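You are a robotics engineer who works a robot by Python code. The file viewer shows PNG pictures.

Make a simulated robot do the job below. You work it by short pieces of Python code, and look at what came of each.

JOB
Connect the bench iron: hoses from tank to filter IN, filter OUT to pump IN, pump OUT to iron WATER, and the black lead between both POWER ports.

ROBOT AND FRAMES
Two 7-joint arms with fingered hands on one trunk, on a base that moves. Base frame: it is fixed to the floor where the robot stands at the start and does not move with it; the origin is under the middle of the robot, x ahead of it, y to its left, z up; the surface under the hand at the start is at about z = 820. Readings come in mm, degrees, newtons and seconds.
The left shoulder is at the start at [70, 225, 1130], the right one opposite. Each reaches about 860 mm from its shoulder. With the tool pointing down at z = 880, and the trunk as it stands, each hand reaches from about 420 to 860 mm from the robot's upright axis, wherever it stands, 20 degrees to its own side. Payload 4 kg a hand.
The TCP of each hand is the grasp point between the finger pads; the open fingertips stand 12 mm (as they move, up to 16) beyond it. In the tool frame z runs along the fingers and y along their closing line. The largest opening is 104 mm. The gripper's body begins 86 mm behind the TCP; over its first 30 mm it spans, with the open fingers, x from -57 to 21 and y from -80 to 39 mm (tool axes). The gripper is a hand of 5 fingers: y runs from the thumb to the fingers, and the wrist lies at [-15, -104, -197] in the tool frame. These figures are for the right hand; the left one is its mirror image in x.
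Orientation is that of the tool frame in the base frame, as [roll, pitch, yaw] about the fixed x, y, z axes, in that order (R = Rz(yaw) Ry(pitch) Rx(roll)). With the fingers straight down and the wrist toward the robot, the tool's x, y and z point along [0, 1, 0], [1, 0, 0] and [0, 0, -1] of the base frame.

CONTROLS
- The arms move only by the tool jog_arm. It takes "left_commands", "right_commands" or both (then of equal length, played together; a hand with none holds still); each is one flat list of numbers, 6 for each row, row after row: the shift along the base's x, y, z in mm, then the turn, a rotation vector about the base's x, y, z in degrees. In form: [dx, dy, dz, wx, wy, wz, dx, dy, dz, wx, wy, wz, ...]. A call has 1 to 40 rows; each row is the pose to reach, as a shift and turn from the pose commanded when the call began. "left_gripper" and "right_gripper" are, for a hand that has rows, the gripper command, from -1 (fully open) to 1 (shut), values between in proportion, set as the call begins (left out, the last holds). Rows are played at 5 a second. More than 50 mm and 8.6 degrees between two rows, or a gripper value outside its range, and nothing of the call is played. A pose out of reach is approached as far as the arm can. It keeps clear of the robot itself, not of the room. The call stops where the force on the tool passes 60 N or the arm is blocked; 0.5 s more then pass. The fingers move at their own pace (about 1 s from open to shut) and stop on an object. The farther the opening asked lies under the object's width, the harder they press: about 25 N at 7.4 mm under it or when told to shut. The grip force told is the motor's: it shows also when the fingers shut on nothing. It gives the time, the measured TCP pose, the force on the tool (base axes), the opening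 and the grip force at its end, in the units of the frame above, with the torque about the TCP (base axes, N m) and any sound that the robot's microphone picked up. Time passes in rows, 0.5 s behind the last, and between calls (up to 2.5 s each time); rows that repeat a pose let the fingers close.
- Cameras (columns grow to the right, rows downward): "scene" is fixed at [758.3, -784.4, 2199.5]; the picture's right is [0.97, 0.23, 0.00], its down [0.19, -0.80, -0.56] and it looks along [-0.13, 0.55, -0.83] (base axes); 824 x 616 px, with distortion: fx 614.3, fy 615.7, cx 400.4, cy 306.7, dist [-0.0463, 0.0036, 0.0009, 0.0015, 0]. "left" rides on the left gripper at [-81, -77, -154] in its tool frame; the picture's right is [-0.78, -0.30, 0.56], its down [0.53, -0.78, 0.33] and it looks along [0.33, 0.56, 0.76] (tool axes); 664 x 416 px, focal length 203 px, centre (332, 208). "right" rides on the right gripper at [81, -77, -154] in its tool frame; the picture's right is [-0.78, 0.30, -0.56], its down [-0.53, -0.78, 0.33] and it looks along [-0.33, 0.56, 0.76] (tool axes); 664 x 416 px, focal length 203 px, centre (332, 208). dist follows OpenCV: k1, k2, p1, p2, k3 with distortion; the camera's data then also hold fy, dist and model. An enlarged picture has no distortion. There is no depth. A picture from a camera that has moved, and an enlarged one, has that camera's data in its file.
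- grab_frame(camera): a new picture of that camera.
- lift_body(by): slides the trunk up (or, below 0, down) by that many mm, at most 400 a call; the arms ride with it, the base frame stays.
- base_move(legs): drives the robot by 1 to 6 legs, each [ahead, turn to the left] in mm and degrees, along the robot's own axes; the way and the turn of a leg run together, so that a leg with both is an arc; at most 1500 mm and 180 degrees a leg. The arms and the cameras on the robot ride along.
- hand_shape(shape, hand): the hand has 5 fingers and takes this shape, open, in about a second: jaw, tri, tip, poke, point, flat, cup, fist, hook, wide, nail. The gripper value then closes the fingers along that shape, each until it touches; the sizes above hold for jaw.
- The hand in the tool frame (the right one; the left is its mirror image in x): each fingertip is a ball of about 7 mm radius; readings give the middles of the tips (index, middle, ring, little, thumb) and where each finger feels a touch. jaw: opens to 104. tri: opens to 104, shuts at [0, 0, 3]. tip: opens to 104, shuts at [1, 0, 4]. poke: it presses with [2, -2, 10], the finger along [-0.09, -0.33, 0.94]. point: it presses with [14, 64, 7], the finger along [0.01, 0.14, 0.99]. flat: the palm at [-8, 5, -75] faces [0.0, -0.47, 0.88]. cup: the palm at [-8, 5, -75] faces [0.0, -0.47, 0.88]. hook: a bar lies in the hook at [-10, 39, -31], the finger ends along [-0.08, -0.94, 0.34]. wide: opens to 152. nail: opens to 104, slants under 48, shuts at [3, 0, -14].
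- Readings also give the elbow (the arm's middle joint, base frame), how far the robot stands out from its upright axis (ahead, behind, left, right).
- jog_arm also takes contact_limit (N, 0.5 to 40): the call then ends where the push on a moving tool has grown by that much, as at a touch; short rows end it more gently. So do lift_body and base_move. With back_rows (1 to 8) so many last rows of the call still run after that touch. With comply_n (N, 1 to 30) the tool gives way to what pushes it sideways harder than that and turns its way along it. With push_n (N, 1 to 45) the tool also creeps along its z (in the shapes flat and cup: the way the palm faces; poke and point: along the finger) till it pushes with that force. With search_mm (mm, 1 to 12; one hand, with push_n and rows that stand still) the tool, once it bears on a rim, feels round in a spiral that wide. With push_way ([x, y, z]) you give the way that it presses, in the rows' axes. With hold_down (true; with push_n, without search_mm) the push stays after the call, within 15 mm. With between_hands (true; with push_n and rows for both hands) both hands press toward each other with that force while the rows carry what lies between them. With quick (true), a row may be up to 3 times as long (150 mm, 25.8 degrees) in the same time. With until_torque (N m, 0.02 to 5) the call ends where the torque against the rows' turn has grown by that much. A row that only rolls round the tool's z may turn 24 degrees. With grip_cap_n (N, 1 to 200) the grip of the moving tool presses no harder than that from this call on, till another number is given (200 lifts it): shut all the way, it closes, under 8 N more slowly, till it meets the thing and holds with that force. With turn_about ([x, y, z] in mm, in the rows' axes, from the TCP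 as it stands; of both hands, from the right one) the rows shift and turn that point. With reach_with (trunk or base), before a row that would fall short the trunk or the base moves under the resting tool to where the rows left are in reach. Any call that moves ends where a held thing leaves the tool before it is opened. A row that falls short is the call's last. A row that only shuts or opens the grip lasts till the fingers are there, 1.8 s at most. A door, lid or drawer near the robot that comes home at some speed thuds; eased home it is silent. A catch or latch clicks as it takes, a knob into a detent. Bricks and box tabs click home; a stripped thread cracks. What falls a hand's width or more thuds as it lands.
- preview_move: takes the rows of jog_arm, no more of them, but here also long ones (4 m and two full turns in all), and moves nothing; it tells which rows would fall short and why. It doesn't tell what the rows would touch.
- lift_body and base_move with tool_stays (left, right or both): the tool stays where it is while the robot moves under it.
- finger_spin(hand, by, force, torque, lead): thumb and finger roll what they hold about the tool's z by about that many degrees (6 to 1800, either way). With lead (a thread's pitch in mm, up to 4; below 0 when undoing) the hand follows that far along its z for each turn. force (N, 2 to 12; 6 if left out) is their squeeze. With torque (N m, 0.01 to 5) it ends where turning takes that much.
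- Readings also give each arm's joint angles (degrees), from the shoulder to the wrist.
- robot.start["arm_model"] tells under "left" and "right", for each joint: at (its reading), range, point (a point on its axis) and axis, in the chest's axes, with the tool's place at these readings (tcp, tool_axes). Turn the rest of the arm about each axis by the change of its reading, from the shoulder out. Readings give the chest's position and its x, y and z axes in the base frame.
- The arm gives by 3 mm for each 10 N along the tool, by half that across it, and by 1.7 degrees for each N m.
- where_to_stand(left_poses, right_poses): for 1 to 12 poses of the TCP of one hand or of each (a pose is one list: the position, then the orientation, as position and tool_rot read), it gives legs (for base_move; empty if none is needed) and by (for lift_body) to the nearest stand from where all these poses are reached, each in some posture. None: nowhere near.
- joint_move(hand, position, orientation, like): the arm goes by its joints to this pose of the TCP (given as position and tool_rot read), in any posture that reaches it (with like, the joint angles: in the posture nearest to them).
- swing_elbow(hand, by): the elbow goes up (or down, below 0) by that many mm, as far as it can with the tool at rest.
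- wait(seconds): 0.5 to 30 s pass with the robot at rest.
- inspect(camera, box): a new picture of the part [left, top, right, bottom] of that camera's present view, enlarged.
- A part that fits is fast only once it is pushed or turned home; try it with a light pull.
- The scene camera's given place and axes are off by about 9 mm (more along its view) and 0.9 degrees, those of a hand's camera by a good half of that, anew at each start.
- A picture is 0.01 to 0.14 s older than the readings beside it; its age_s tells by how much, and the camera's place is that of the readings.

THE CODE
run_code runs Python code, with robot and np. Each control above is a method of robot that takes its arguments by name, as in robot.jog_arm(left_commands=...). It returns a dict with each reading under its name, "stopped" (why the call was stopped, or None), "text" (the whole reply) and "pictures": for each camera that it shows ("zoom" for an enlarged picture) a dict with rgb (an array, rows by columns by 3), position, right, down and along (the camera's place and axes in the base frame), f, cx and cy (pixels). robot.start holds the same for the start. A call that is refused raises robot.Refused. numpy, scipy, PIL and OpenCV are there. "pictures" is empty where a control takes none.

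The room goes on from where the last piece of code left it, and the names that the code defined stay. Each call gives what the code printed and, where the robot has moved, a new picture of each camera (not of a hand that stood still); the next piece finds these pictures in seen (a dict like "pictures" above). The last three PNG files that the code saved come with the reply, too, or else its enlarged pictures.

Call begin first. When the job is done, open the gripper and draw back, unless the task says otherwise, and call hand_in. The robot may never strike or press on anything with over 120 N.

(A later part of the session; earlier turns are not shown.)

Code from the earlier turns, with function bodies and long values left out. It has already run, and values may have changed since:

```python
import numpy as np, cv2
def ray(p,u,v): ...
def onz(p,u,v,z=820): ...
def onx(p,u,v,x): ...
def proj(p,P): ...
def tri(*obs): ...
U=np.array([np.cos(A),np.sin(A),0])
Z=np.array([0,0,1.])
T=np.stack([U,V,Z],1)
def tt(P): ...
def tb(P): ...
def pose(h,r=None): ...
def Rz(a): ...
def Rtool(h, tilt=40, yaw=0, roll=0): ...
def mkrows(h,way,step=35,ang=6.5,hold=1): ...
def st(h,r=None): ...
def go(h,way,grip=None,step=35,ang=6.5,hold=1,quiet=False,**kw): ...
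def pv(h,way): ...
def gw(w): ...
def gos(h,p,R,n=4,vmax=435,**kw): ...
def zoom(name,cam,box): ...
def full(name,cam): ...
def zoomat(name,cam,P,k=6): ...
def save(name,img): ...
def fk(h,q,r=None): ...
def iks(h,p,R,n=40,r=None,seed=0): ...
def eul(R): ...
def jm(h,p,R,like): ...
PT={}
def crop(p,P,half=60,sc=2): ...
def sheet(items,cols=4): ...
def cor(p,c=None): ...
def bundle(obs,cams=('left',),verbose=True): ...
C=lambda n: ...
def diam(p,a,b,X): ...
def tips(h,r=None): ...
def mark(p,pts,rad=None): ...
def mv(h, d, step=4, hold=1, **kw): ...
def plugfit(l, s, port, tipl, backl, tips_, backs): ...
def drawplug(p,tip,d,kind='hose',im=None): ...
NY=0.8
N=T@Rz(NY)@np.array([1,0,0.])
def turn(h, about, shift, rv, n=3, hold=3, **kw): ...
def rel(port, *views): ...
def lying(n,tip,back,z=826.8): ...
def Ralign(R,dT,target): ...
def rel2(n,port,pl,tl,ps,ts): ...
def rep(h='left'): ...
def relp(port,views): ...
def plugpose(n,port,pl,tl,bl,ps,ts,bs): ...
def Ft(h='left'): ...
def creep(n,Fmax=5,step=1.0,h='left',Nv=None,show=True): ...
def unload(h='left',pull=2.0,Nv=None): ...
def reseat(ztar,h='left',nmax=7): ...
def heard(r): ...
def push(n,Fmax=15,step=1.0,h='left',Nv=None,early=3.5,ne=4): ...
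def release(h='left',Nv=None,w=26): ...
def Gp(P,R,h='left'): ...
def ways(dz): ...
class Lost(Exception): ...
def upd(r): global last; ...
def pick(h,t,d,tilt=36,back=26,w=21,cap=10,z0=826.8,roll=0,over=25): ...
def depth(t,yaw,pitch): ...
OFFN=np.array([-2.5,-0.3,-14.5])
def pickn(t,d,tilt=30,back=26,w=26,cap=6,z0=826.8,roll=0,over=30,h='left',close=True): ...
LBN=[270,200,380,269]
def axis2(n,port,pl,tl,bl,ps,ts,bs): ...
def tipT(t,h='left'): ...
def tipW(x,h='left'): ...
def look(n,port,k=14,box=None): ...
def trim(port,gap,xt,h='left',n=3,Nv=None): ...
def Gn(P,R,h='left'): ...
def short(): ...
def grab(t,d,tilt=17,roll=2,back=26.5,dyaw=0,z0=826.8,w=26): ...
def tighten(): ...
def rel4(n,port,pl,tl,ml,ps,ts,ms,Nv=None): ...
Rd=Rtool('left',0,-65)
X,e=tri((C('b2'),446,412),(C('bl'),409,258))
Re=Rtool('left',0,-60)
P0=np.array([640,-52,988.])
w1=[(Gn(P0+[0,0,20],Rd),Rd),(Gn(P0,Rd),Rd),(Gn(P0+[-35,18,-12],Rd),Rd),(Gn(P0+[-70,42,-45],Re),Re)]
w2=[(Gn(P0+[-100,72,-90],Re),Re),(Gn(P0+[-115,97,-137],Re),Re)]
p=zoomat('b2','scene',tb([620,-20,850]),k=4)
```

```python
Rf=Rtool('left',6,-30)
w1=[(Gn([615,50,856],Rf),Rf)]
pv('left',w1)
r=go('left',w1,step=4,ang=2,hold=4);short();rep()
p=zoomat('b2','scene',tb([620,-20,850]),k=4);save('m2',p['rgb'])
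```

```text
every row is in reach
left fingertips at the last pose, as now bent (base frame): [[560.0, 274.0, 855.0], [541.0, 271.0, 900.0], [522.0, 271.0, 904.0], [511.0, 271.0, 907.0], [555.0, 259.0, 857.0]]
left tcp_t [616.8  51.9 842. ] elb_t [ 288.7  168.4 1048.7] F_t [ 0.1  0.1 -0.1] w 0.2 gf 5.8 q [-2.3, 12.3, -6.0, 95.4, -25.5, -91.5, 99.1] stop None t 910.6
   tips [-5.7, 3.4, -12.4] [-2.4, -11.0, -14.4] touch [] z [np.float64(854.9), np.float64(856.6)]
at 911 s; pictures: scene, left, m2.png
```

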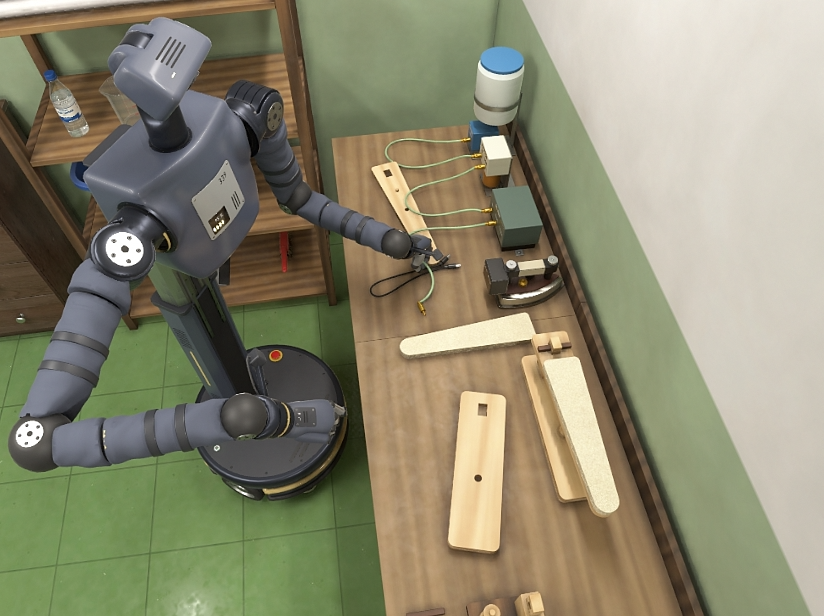

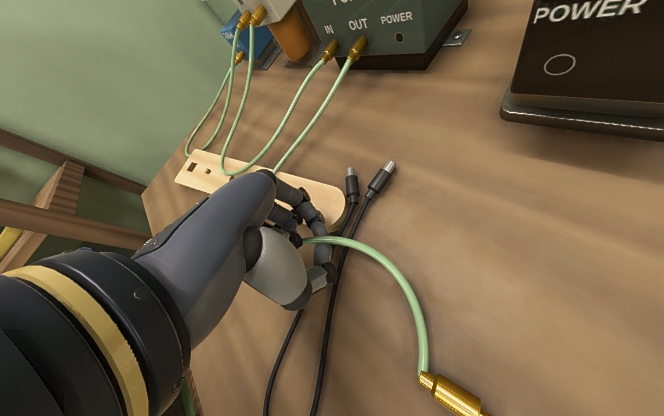

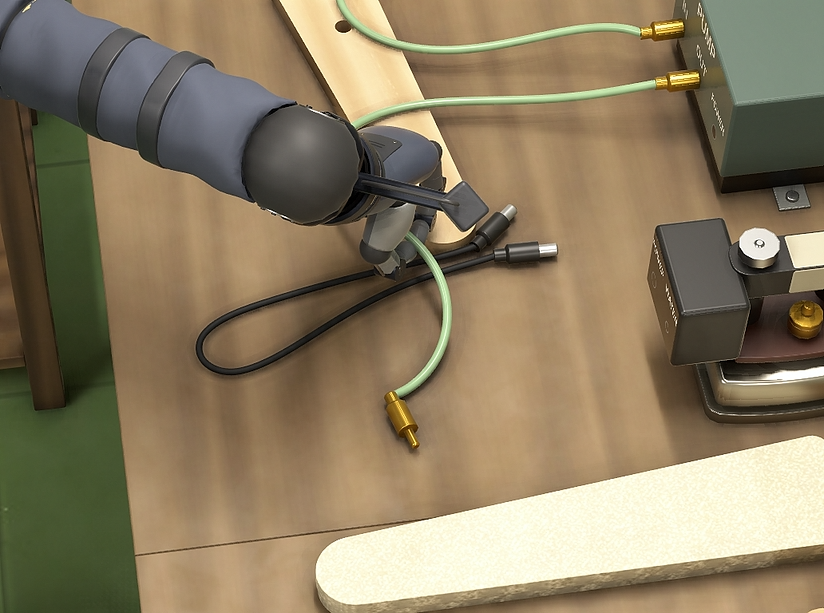

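```python
r=mv('left',[0,0,-8],step=2,hold=1,contact_limit=1.5)
r=mv('left',[0,0,0],grip=gw(26),hold=7,quiet=True)
r=mv('left',[0,0,60],step=8,hold=1)
R=Rtool('left',17,-60)
r=go('left',[(Gn([600,110,960],R),R)],step=20,hold=2);short()
p=zoomat('a','scene',tb([600,-70,827]),k=6);save('m',p['rgb'])
```

```text
left tcp_t [616.4  51.6 833.1] elb_t [ 284.5  165.5 1045.2] F_t [ 0.4  0.9 -0.4] w 0.2 gf 6.1 q [-2.2, 12.0, -6.1, 93.8, -25.8, -90.2, 99.8] stop None t 911.8
left tcp_t [615.5  49.8 894. ] elb_t [ 291.5  172.2 1050. ] F_t [0.7 0.5 0.4] w 26.3 gf 0.0 q [-1.6, 13.4, -5.3, 104.3, -24.7, -99.7, 94.6] stop None t 916.2
left tcp_t [601.2 109.8 944.6] elb_t [ 235.4  317.  1107.9] F_t [0.3 0.  0.2] w 26.3 gf 0.1 q [-27.3, 30.3, 9.0, 124.6, -0.5, -71.7, 80.6] stop None t 918.1
at 918 s; pictures: scene, left, m.png
```

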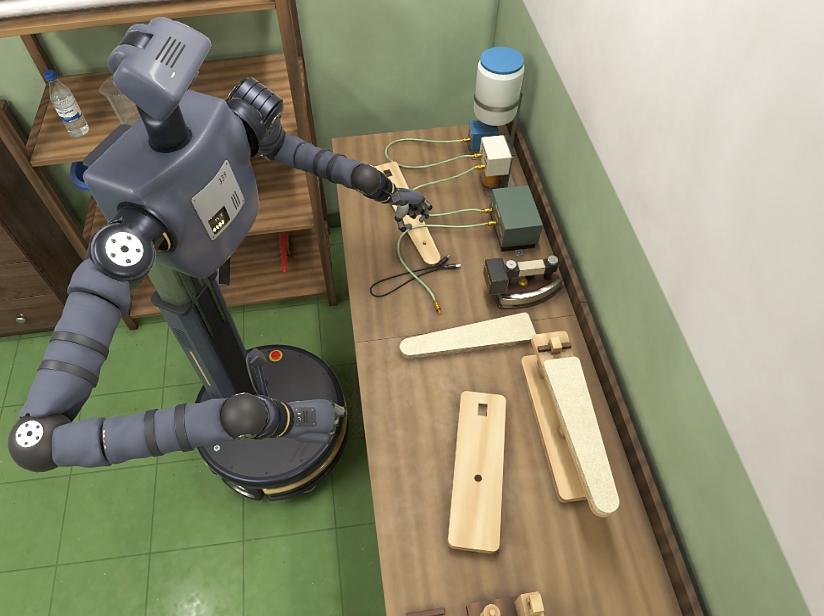

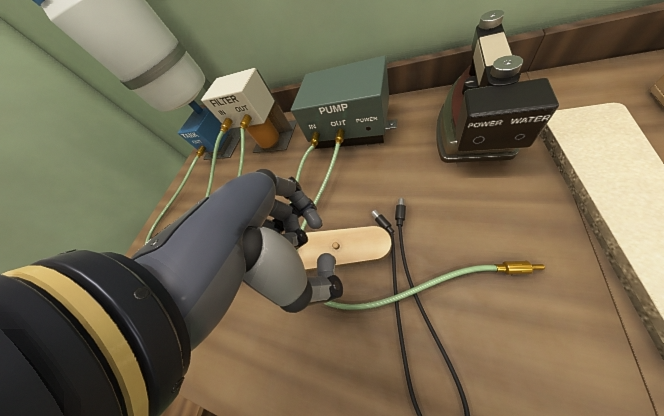

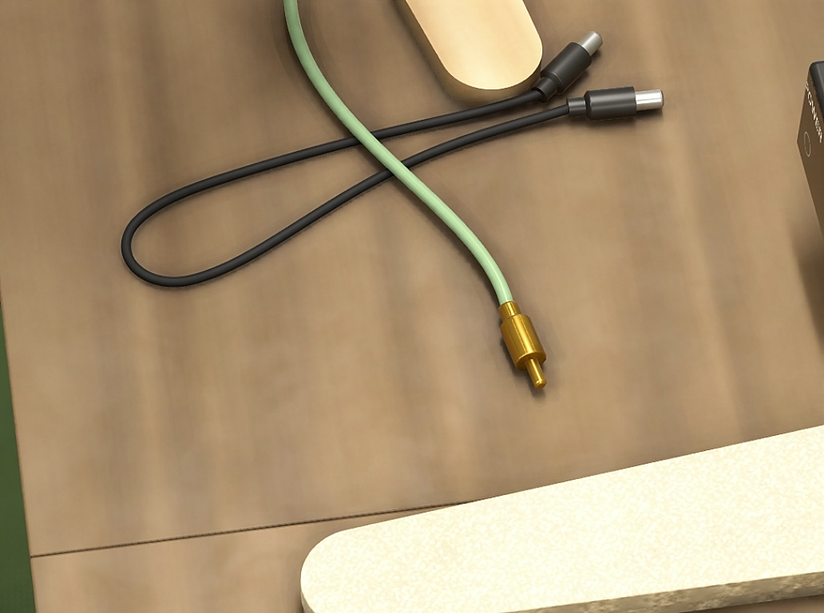

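```python
t,d,yaw=lying('a',(541,384),(507,306))
R=Rtool('left',17,yaw+3,2);G=t-d*26.5
way=[(G-R@OFFN+Z*90,R),(G-R@OFFN+Z*22,R)]
pv('left',way)
r=go('left',way,step=20,grip=gw(26),hold=3);short()
p=zoom('a','left',LBN);save('m',drawplug(p,t,d))
```

```text
tip [ 639.8 -100.9  826.8] len 45.412956457328946 yaw -79.33108991472926
every row is in reach
left fingertips at the last pose, as now bent (base frame): [[636.0, 173.0, 849.0], [603.0, 174.0, 877.0], [591.0, 187.0, 880.0], [582.0, 197.0, 883.0], [602.0, 149.0, 849.0]]
left tcp_t [634.8 -75.  834.1] elb_t [ 304.9  196.1 1053.2] F_t [-0.1 -0.3 -0. ] w 26.3 gf 0.1 q [-2.2, 18.9, -17.2, 93.8, -15.2, -56.8, 79.1] stop None t 921.5
at 922 s; pictures: scene, left, m.png
```

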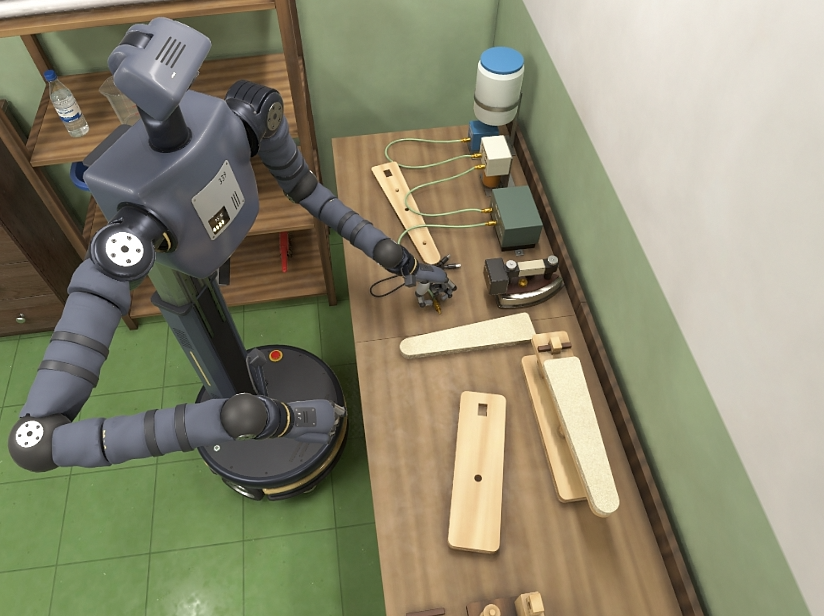

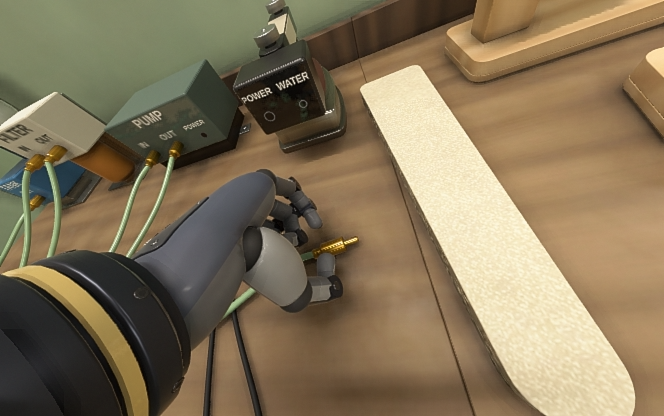

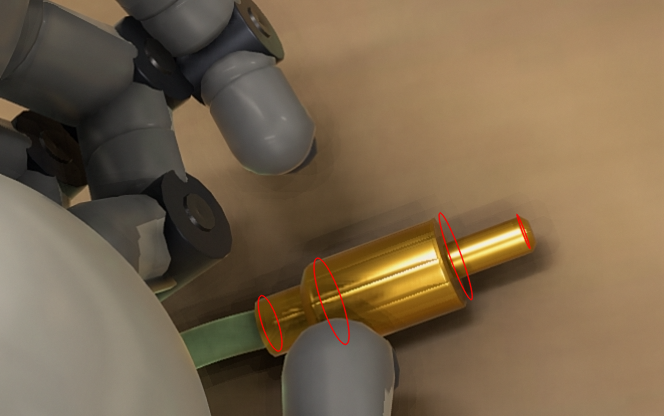

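```python
t,d,yaw=lying('a',(529,232),(264,326))
grab(t,d,dyaw=3)
tighten()
```

```text
tip [ 639.3 -101.2  826.8] len 46.23685600211244 yaw -79.72966387267064
G [634.6 -75.1 826.8] [array([654.5, -70.7, 828.5]), array([613.7, -79.3, 828.4])]
   tips [-2.4, 20.4, -13.5] [-1.9, -21.2, -15.2] touch [(4, [1.4, -23.1, -7.1])] z [np.float64(828.5), np.float64(828.4)]
left tcp_t [635.5 -76.8 813.7] elb_t [ 302.1  191.5 1055. ] F_t [-0.7  0.6  2.6] w 10.5 gf 5.1 q [-1.7, 17.8, -17.4, 89.3, -16.6, -52.9, 79.9] stop None t 929.4
   tips [-4.5, 10.6, -14.1] [-3.2, -13.8, -16.1] touch [(0, [-2.9, 7.3, -14.0]), (4, [-1.7, -10.1, -13.7])] z [np.float64(828.9), np.float64(829.5)]
left tcp_t [635.  -76.5 819.4] elb_t [ 303.   192.  1054.8] F_t [-0.4 -0.  -0.3] w 10.2 gf 4.2 q [-1.9, 18.1, -17.3, 90.8, -16.1, -54.2, 79.3] stop None t 930.7
   tips [-4.5, 10.6, -14.1] [-2.3, -13.9, -15.5] touch [(0, [-2.3, 7.4, -14.2]), (4, [-3.3, -7.6, -13.9])] z [np.float64(834.6), np.float64(834.4)]
8.7 10.2
   tips [-3.2, 10.7, -14.4] [-0.8, -13.2, -14.9] touch [(0, [-3.1, 6.0, -13.7]), (4, [-1.6, -7.5, -13.7])] z [np.float64(834.5), np.float64(833.4)]
7.3 15.6
   tips [-3.7, 9.5, -13.5] [-0.8, -13.2, -14.9] touch [(0, [-3.2, 6.8, -12.8]), (4, [-2.0, -9.2, -12.9])] z [np.float64(833.7), np.float64(833.4)]
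6.2 24.8
   tips [-3.1, 9.8, -13.2] [-2.0, -13.2, -14.7] touch [(0, [-2.7, 5.6, -12.6]), (4, [-2.6, -9.3, -13.1])] z [np.float64(833.3), np.float64(833.6)]
at 935 s; pictures: scene, left, m0.png, m.png, m2.png
```

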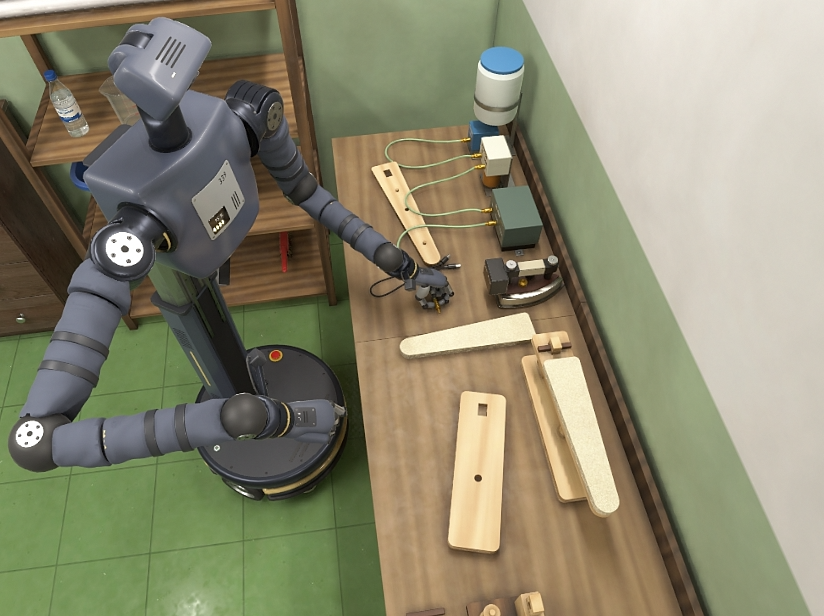

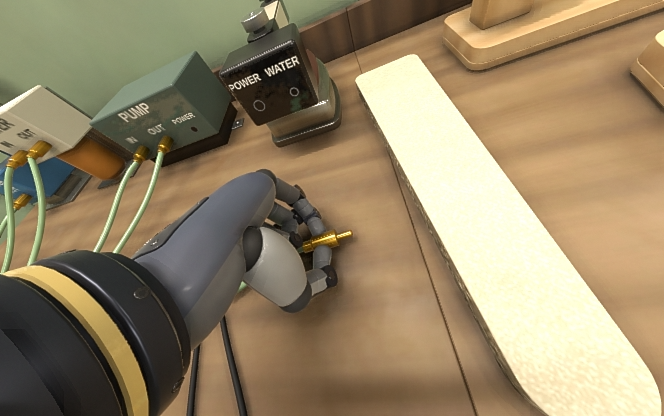

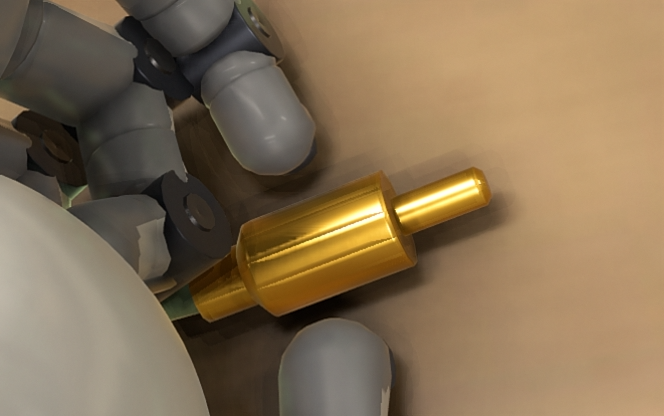

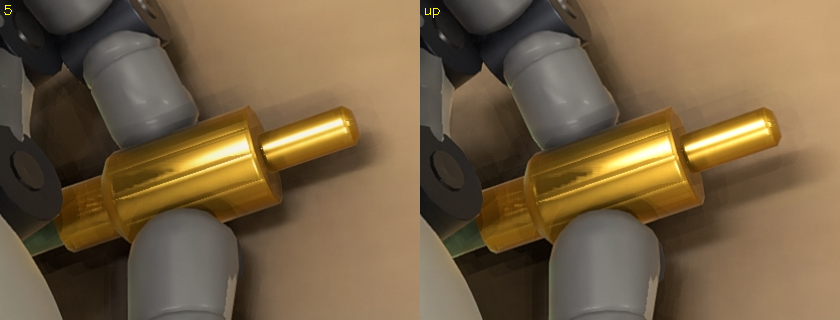

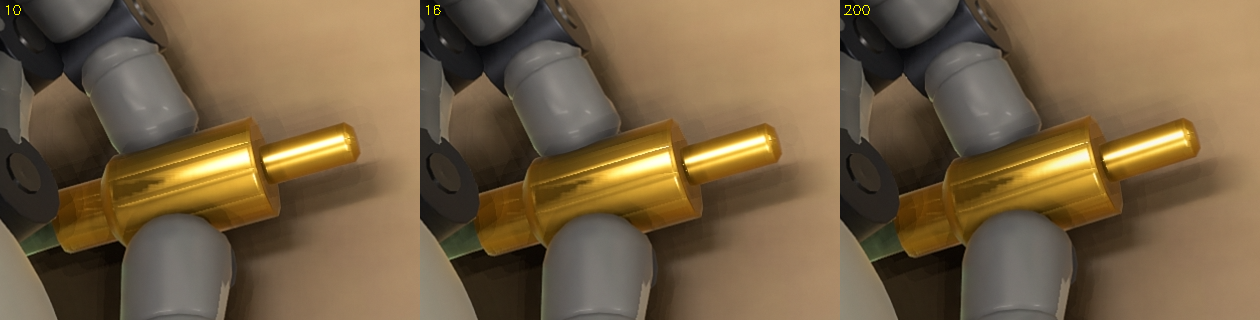

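```python
port=PT['iwat']
R1=Rtool('left',17,-70,2);R2=Rtool('left',25,-25,-5);R3=Rtool('left',30,7,-12)
way=[(Gn([640,-70,870],R1),R1),(Gn([675,-70,890],R2),R2),(Gn(tt(port)+[-50,0,-5],R3),R3)]
pv('left',way)
print([np.round(q) for q in iks('left',Gn(tt(port)+[-13,0,0],Rtool('left',17,7,-12)),Rtool('left',17,7,-12),n=10)])
r=go('left',way[:2],step=7,ang=3,hold=0);short()
r=go('left',way[2:],step=6,ang=3,hold=4);short();rep()
p=zoom('h1','left',LBN);save('m',mark(p,[port]))
p=zoomat('h1s','scene',port-U*25,k=14);save('m2',mark(p,[port]))
```

```text
every row is in reach
left fingertips at the last pose, as now bent (base frame): [[694.0, 200.0, 892.0], [667.0, 179.0, 926.0], [653.0, 170.0, 925.0], [642.0, 163.0, 924.0], [703.0, 180.0, 898.0]]
[array([ 37.,  -3.,   8.,  52., -36., -91., 131.]), array([ 39.,  11., -23.,  52.,  -5., -96., 146.]), array([ 39., -11.,  27.,  52., 126.,  84., -55.]), array([  68.,   25., -105.,   52., -114.,   79.,   -6.])]
left tcp_t [678.5 -72.7 878.5] elb_t [ 347.1  122.8 1058.5] F_t [ 0.4 -0.6 -0.2] w 6.2 gf 25.2 q [11.8, 11.9, -19.7, 86.4, -23.7, -88.2, 123.5] stop None t 939.5
left tcp_t [722.9 -76.1 878.2] elb_t [ 388.2   46.3 1079.2] F_t [ 0.1  0.4 -0.1] w 6.2 gf 25.1 q [25.2, 3.9, -13.5, 66.1, -27.5, -94.2, 150.6] stop None t 942.7
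   tips [-3.1, 9.8, -13.2] [-2.0, -13.2, -14.7] touch [(0, [-2.9, 6.1, -12.7]), (4, [-3.0, -8.0, -12.7])] z [np.float64(888.9), np.float64(894.3)]
at 943 s; pictures: scene, left, m.png, m2.png
```

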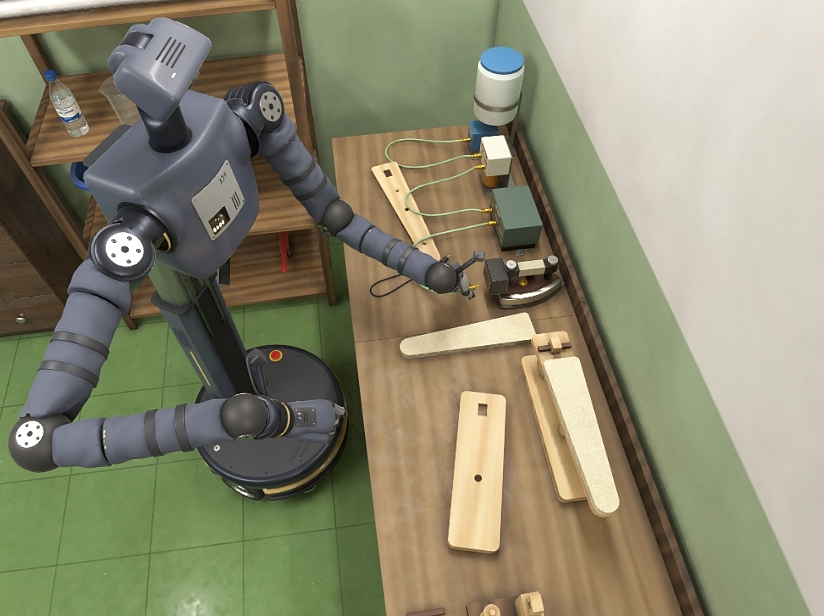

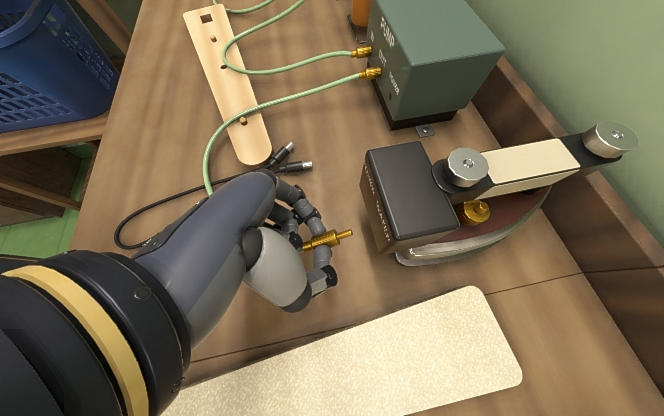

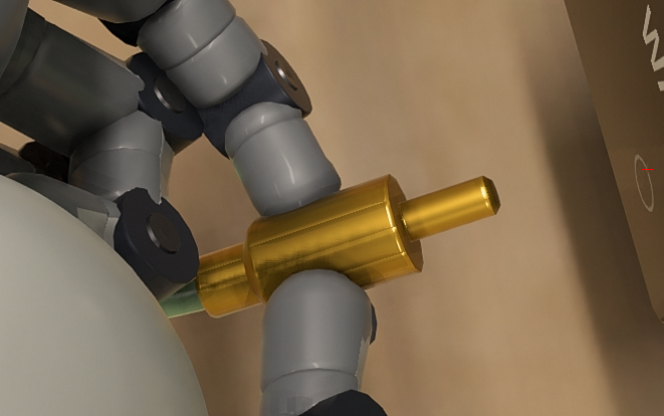

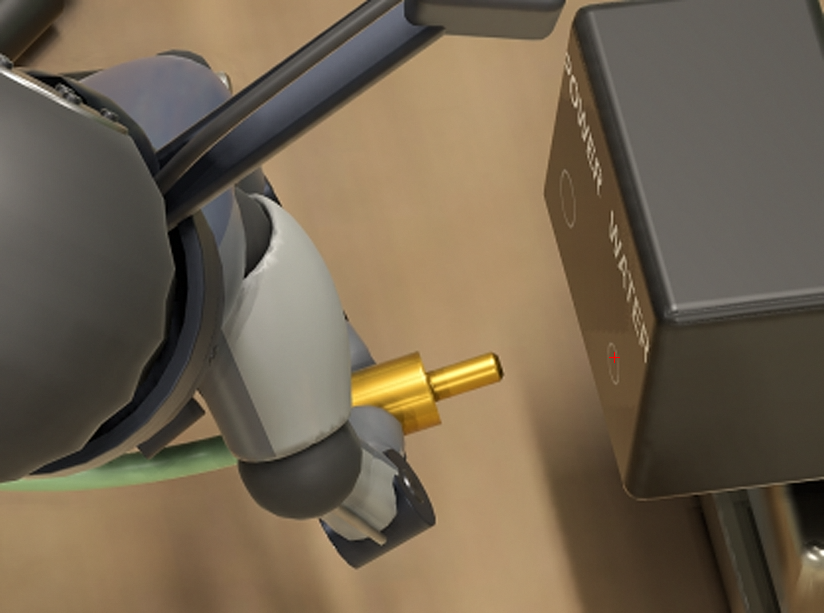

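```python
for sl in (.29,.33):
    t,yw,pt=axis2('h1',port,(645,183),(491,195),(205,287),(613,364),(499,367),(399,367+100*sl))
t,yw,pt=axis2('h1',port,(645,183),(491,195),(205,287),(613,364),(499,367),(399,397.5));depth(t,yw,pt)
d=T@Rz(yw)@np.array([np.cos(np.radians(pt)),0,np.sin(np.radians(pt))])
xt=tipT(t);dT=pose('left')[1].T@d
print(np.round(proj(C('h1'),port)),np.round(proj(C('h1s'),port)))
r=turn('left',t,tt(port-N*7-t),[0,0,NY-yw],n=6);rep()
look('h2',port)
```

```text
tip-port [-21.8   2.4  -0.2] [0.3, 0.3] yaw 4.9 pitch 10.6
tip-port [-21.8   2.4  -0.2] [0.3, 0.3] yaw 3.4 pitch 16.6
tip-port [-21.8   2.4  -0.2] [0.3, 0.3] yaw 4.3 pitch 12.9
grip from tip 29.8 axis minus tips [-0.2  1.4  0.5]
[647. 169.] [614. 357.]
left tcp_t [739.4 -77.  878.1] elb_t [ 396.8   48.4 1083.5] F_t [ 0.3  0.3 -0.6] w 6.2 gf 24.7 q [26.4, 4.9, -13.6, 64.2, -26.5, -91.3, 147.9] stop None t 944.6
   tips [-3.1, 9.8, -13.2] [-2.0, -13.2, -14.7] touch [(0, [-3.1, 6.3, -13.3]), (4, [-2.9, -8.6, -13.8])] z [np.float64(888.8), np.float64(894.2)]
at 945 s; pictures: scene, left, m.png, m2.png
```

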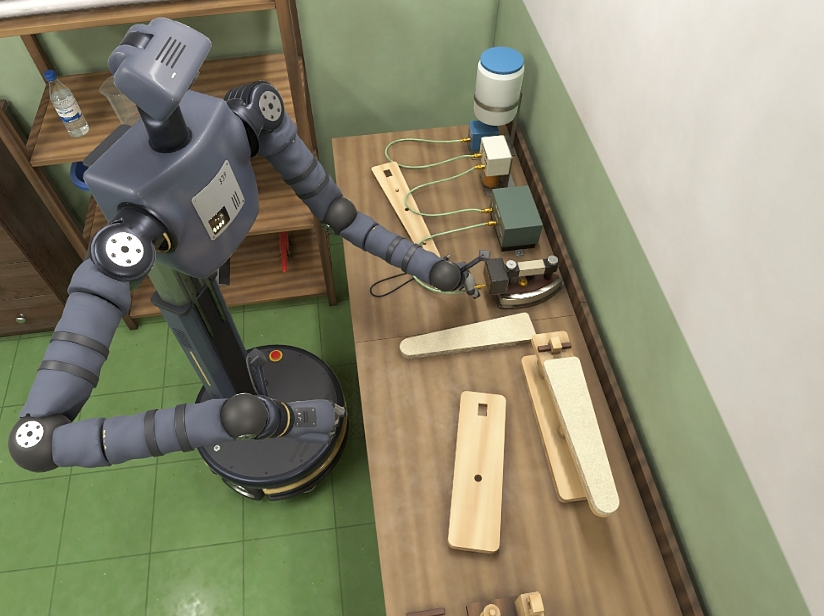

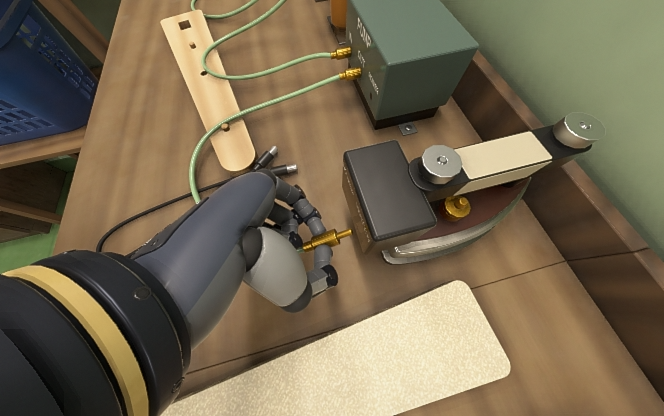

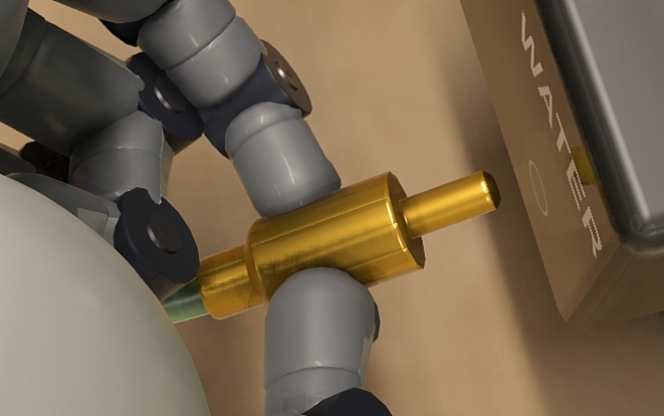

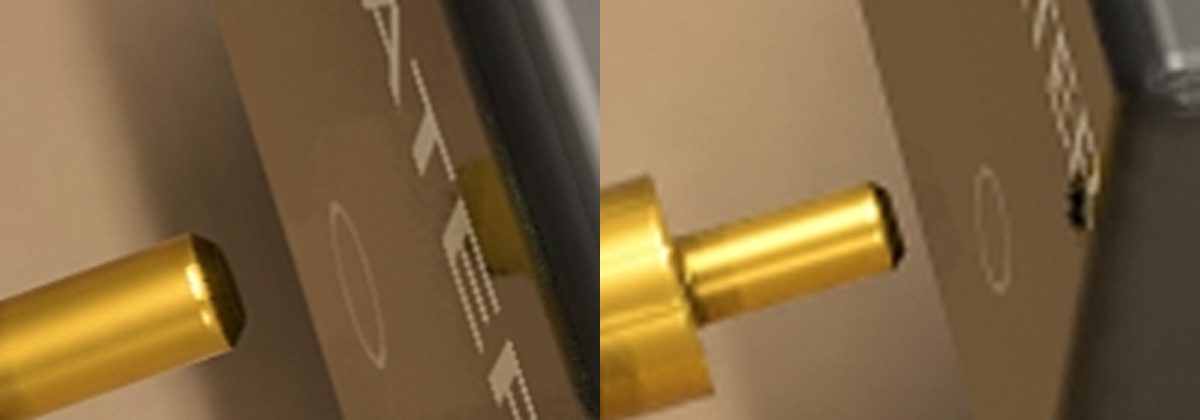

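```python
e=rel2('h2',port,(358,285),(230,287),(993,231),(893,222))
e=rel4('h2',port,(358,285),(230,287),(472,225),(993,231),(893,222),(1078,205))
xt=tipT(port+tb(e))
r=turn('left',tipW(xt),-e-tt(N)*3.5,[0,6,0],n=6);print(tt(tipW(xt)-port));rep()
look('h2',port)
```

```text
tip-port [-6.1  1.3  0.2] [0.0, 0.0]
tip-port [-6.1  1.4 -0. ] res [-0.4  0.2 -1.3  0.5  0.2  0.6  1.3 -1.2] sd [0.1 0.1 0.3]
left tcp_t [740.2 -79.  880.1] elb_t [ 411.    37.5 1092.3] F_t [ 0.1 -0.1 -0.4] w 6.1 gf 25.3 q [29.6, 4.6, -11.7, 61.4, -23.4, -94.2, 143.3] stop None t 946.5
[-3.3 -0.5 -0.5]
   tips [-3.1, 9.8, -13.2] [-2.5, -12.7, -15.2] touch [(0, [-3.6, 6.8, -13.4]), (4, [-2.8, -8.9, -12.9])] z [np.float64(891.2), np.float64(897.2)]
at 947 s; pictures: scene, left, m.png, m2.png
```

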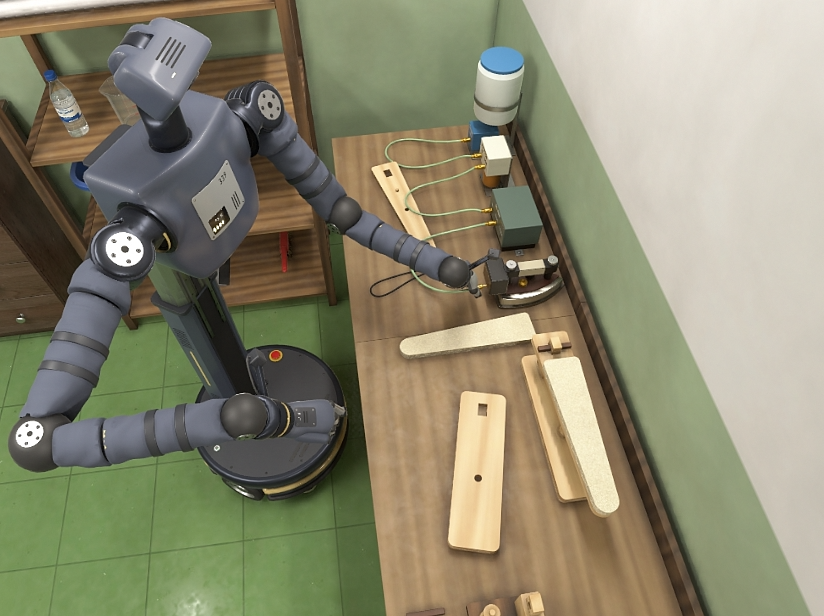

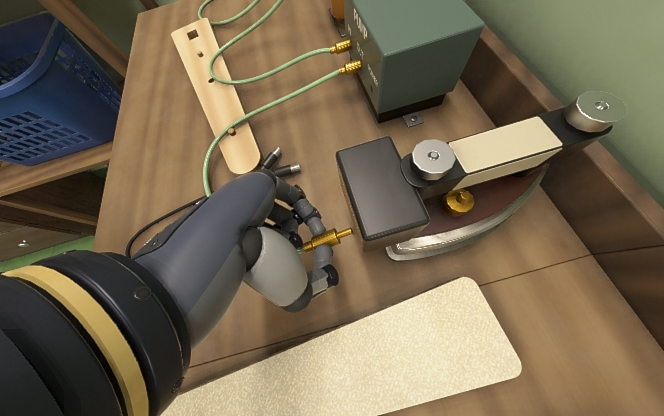

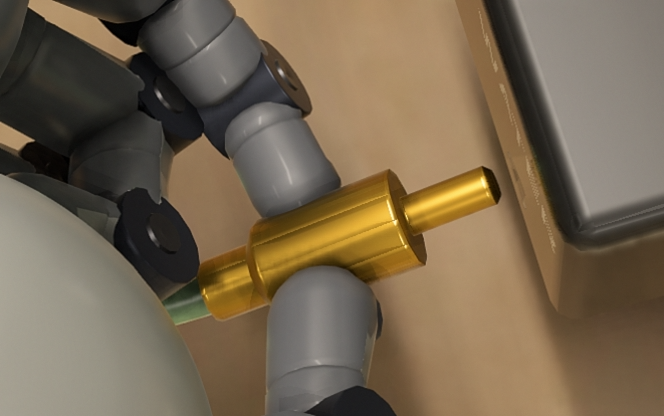

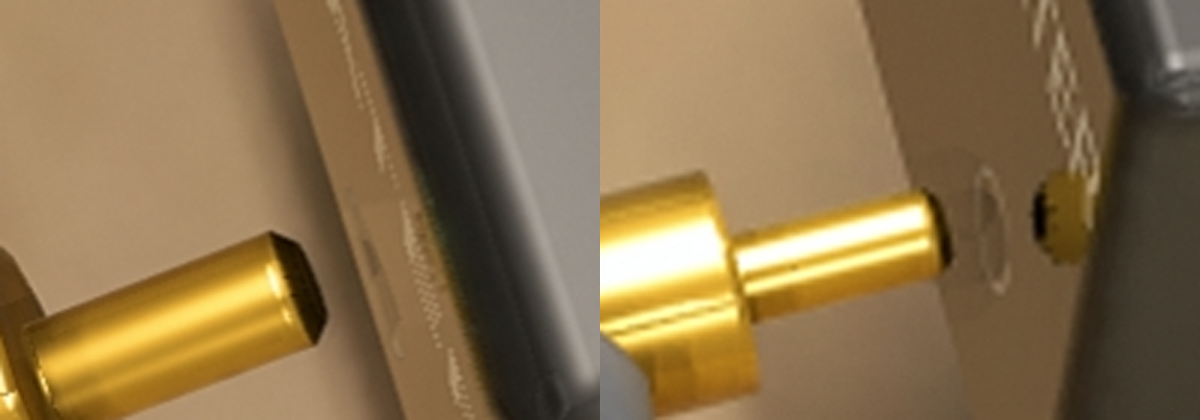

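```python
e=rel4('h2',port,(377,275),(315,283),None,(993,231),(943,229),(1040,218))
xt=tipT(port+tb(e))
r=turn('left',tipW(xt),-e-tt(N)*2.5,[0,6,-1.5],n=6);print(tt(tipW(xt)-port));rep()
look('h2',port)
p=zoomat('iron0','scene',tb([840,-60,900]),k=6);save('m0',p['rgb'])
```

```text
tip-port [-3.1  0.4  0.2] res [-0.5  0.1  0.5  0.1 -0.2 -0. ] sd [0.1 0.2 0.4]
left tcp_t [738.5 -76.9 884.1] elb_t [ 420.5   35.7 1102.2] F_t [0.  0.2 0.1] w 6.1 gf 24.9 q [32.0, 5.0, -10.1, 59.6, -20.2, -97.1, 137.4] stop None t 948.4
[-2.7  1.8  1.4]
   tips [-3.1, 9.8, -13.2] [-2.5, -12.7, -15.2] touch [(0, [-2.7, 5.7, -12.9]), (4, [-2.6, -8.0, -12.8])] z [np.float64(895.4), np.float64(901.5)]
at 948 s; pictures: scene, left, m.png, m2.png, m0.png
```

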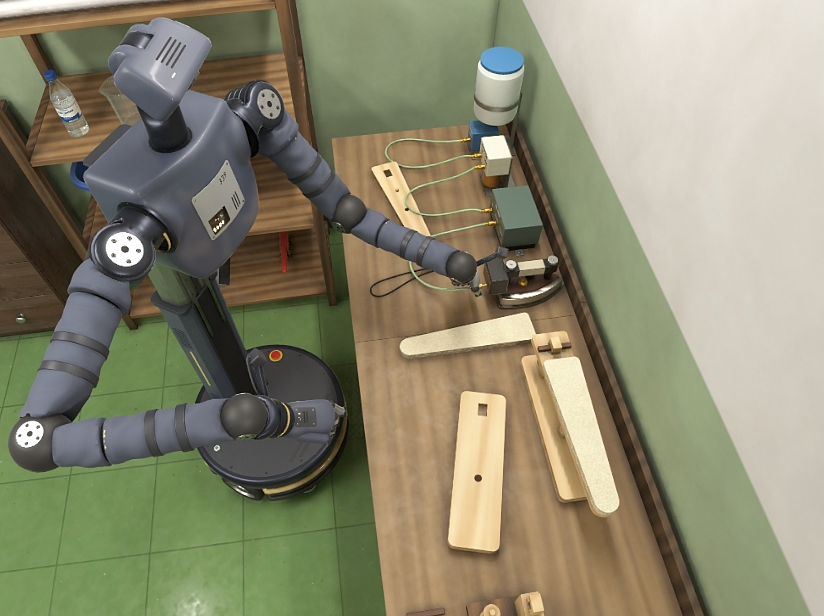

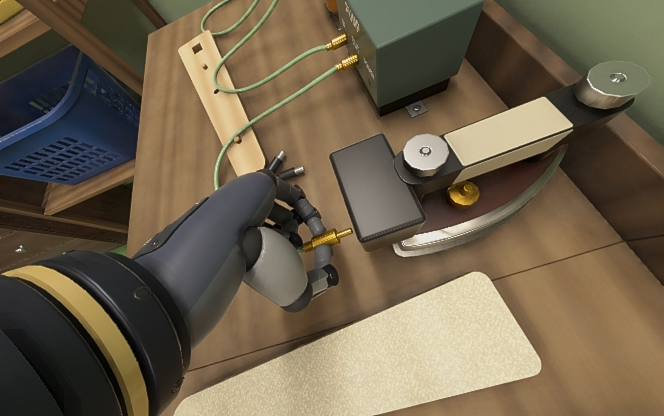

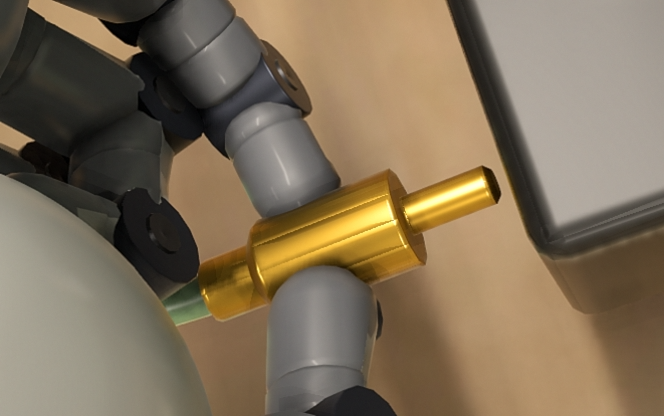

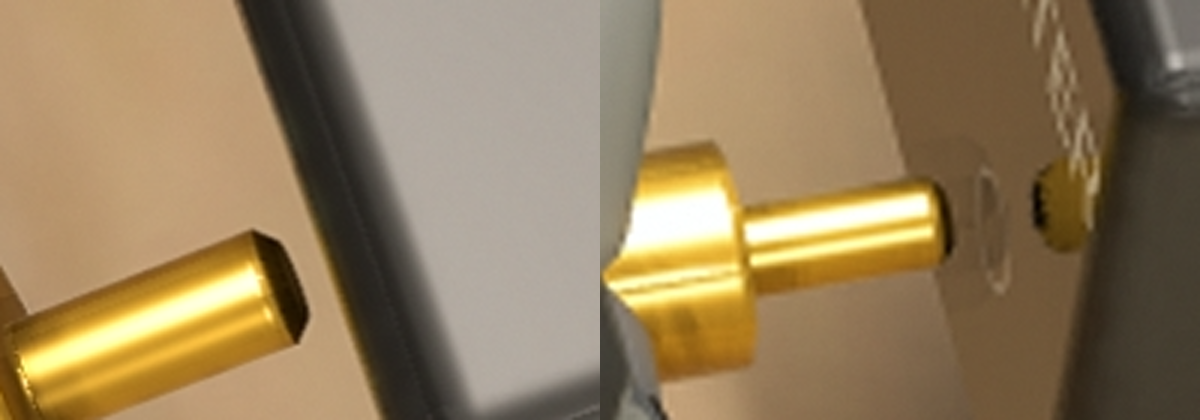

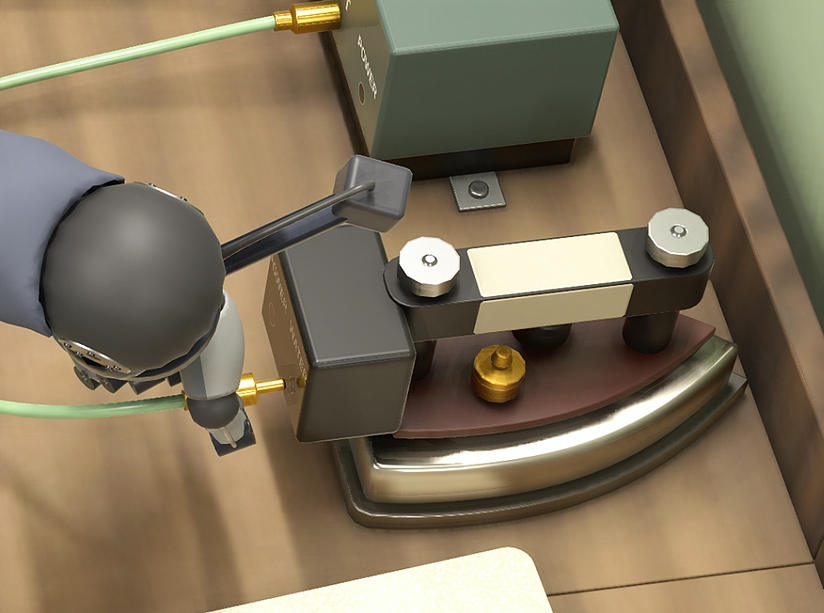

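```python
e=rel4('h2',port,None,None,None,(993,231),(945,219),(1040,208))
r=turn('left',tipW(xt),[0.5,-0.9,-0.8],[0,1,-1],n=2)
look('h2',port)
ok=push(30,ne=7);print(ok)
p=zoomat('iron1','scene',tb([840,-60,900]),k=6);save('m',p['rgb'])
```

```text
tip-port [-3.1  0.6  1. ] res [ 0.  0. -0. -0.] sd [0.1 0.4 0.5]
left tcp_t [738.  -78.5 884.2] elb_t [ 418.5   37.3 1100.2] F_t [-0.1 -0.2 -0.1] w 6.1 gf 25.0 q [32.4, 5.0, -10.2, 59.0, -19.8, -97.1, 136.3] stop None t 949.5
0 [ 1.4 -0.1 -0.7] F [ 0.2  0.  -0.4] w 6.1 gf 25.4  
1 [ 2.3 -1.6 -0.8] F [-0.1 -0.4 -0.5] w 6.1 gf 24.7  
2 [ 3.2  0.3 -1.2] F [ 0.   0.1 -0.1] w 6.1 gf 25.2  
3 [ 5.2 -0.7 -1.4] F [-0.3  0.3 -0.1] w 6.1 gf 25.0  
4 [ 5.7  0.9 -1.4] F [-0.7  0.2  0. ] w 6.1 gf 24.9  
5 [ 6.7  1.2 -0.8] F [-1.1 -0.1 -0.1] w 6.1 gf 25.2  
6 [ 6.9  0.1 -0.7] F [-1.7  1.1  0.4] w 6.1 gf 25.5  
7 [ 7.4  0.7 -0.7] F [-2.   1.3 -0.2] w 6.1 gf 25.0  
8 [ 7.6  0.8 -1.3] F [-3.6  1.2 -0.2] w 6.1 gf 24.5  
9 [ 8.1  0.8 -1.2] F [-4.2  0.7 -0.2] w 6.1 gf 24.9  
10 [ 8.1  0.8 -1.2] F [-4.8  1.1 -0.1] w 6.1 gf 25.1  
11 [ 8.3  1.1 -1.1] F [-4.7  0.4  0.1] w 6.1 gf 25.2  
12 [10.7  2.1  0.8] F [-5.1  0.3  0.1] w 6.1 gf 25.1  
13 [10.9  1.9  0.8] F [-5.  -0.4  0.8] w 6.1 gf 24.8  
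14 [11.1  1.8  1. ] F [-7.6 -0.  -0.1] w 6.1 gf 24.9  
15 [12.6  0.2 -1. ] F [-8.9  0.1 -0.1] w 6.1 gf 25.3  
16 [13.   0.1 -1. ] F [-10.7   0.5   0.3] w 6.2 gf 25.0  
17 [12.7  1.3  0.3] F [-10.9   0.5   0.6] w 6.2 gf 25.2  
18 [12.8  1.2  0.3] F [-10.2   0.4   0.5] w 6.2 gf 24.6  
19 [13.1  1.1  0.1] F [-11.4   0.1   1.2] w 6.6 gf 25.0  
20 [15.7  0.4  1. ] F [-11.8  -0.5   0.5] w 6.6 gf 24.6  
21 [15.6  0.5  1.1] F [-11.6  -0.8   0.4] w 6.6 gf 24.8  
22 [17.3 -0.5  0.7] F [-11.7  -0.8   0.9] w 6.8 gf 25.0  
23 [17.5 -0.7  0.5] F [-13.2  -0.7   1.2] w 6.9 gf 25.1  
24 [17.6 -0.7  0.5] F [-12.7  -0.9   1.7] w 6.9 gf 24.9  
25 [21.  -0.3  0.3] F [-9.3 -0.3  0.2] w 6.9 gf 25.2  ['heard: snap']
26 [21.2 -0.3  0.4] F [-11.3  -0.7  -0. ] w 6.9 gf 25.3  
True
at 975 s; pictures: scene, left, m2.png, m0.png, m.png
```

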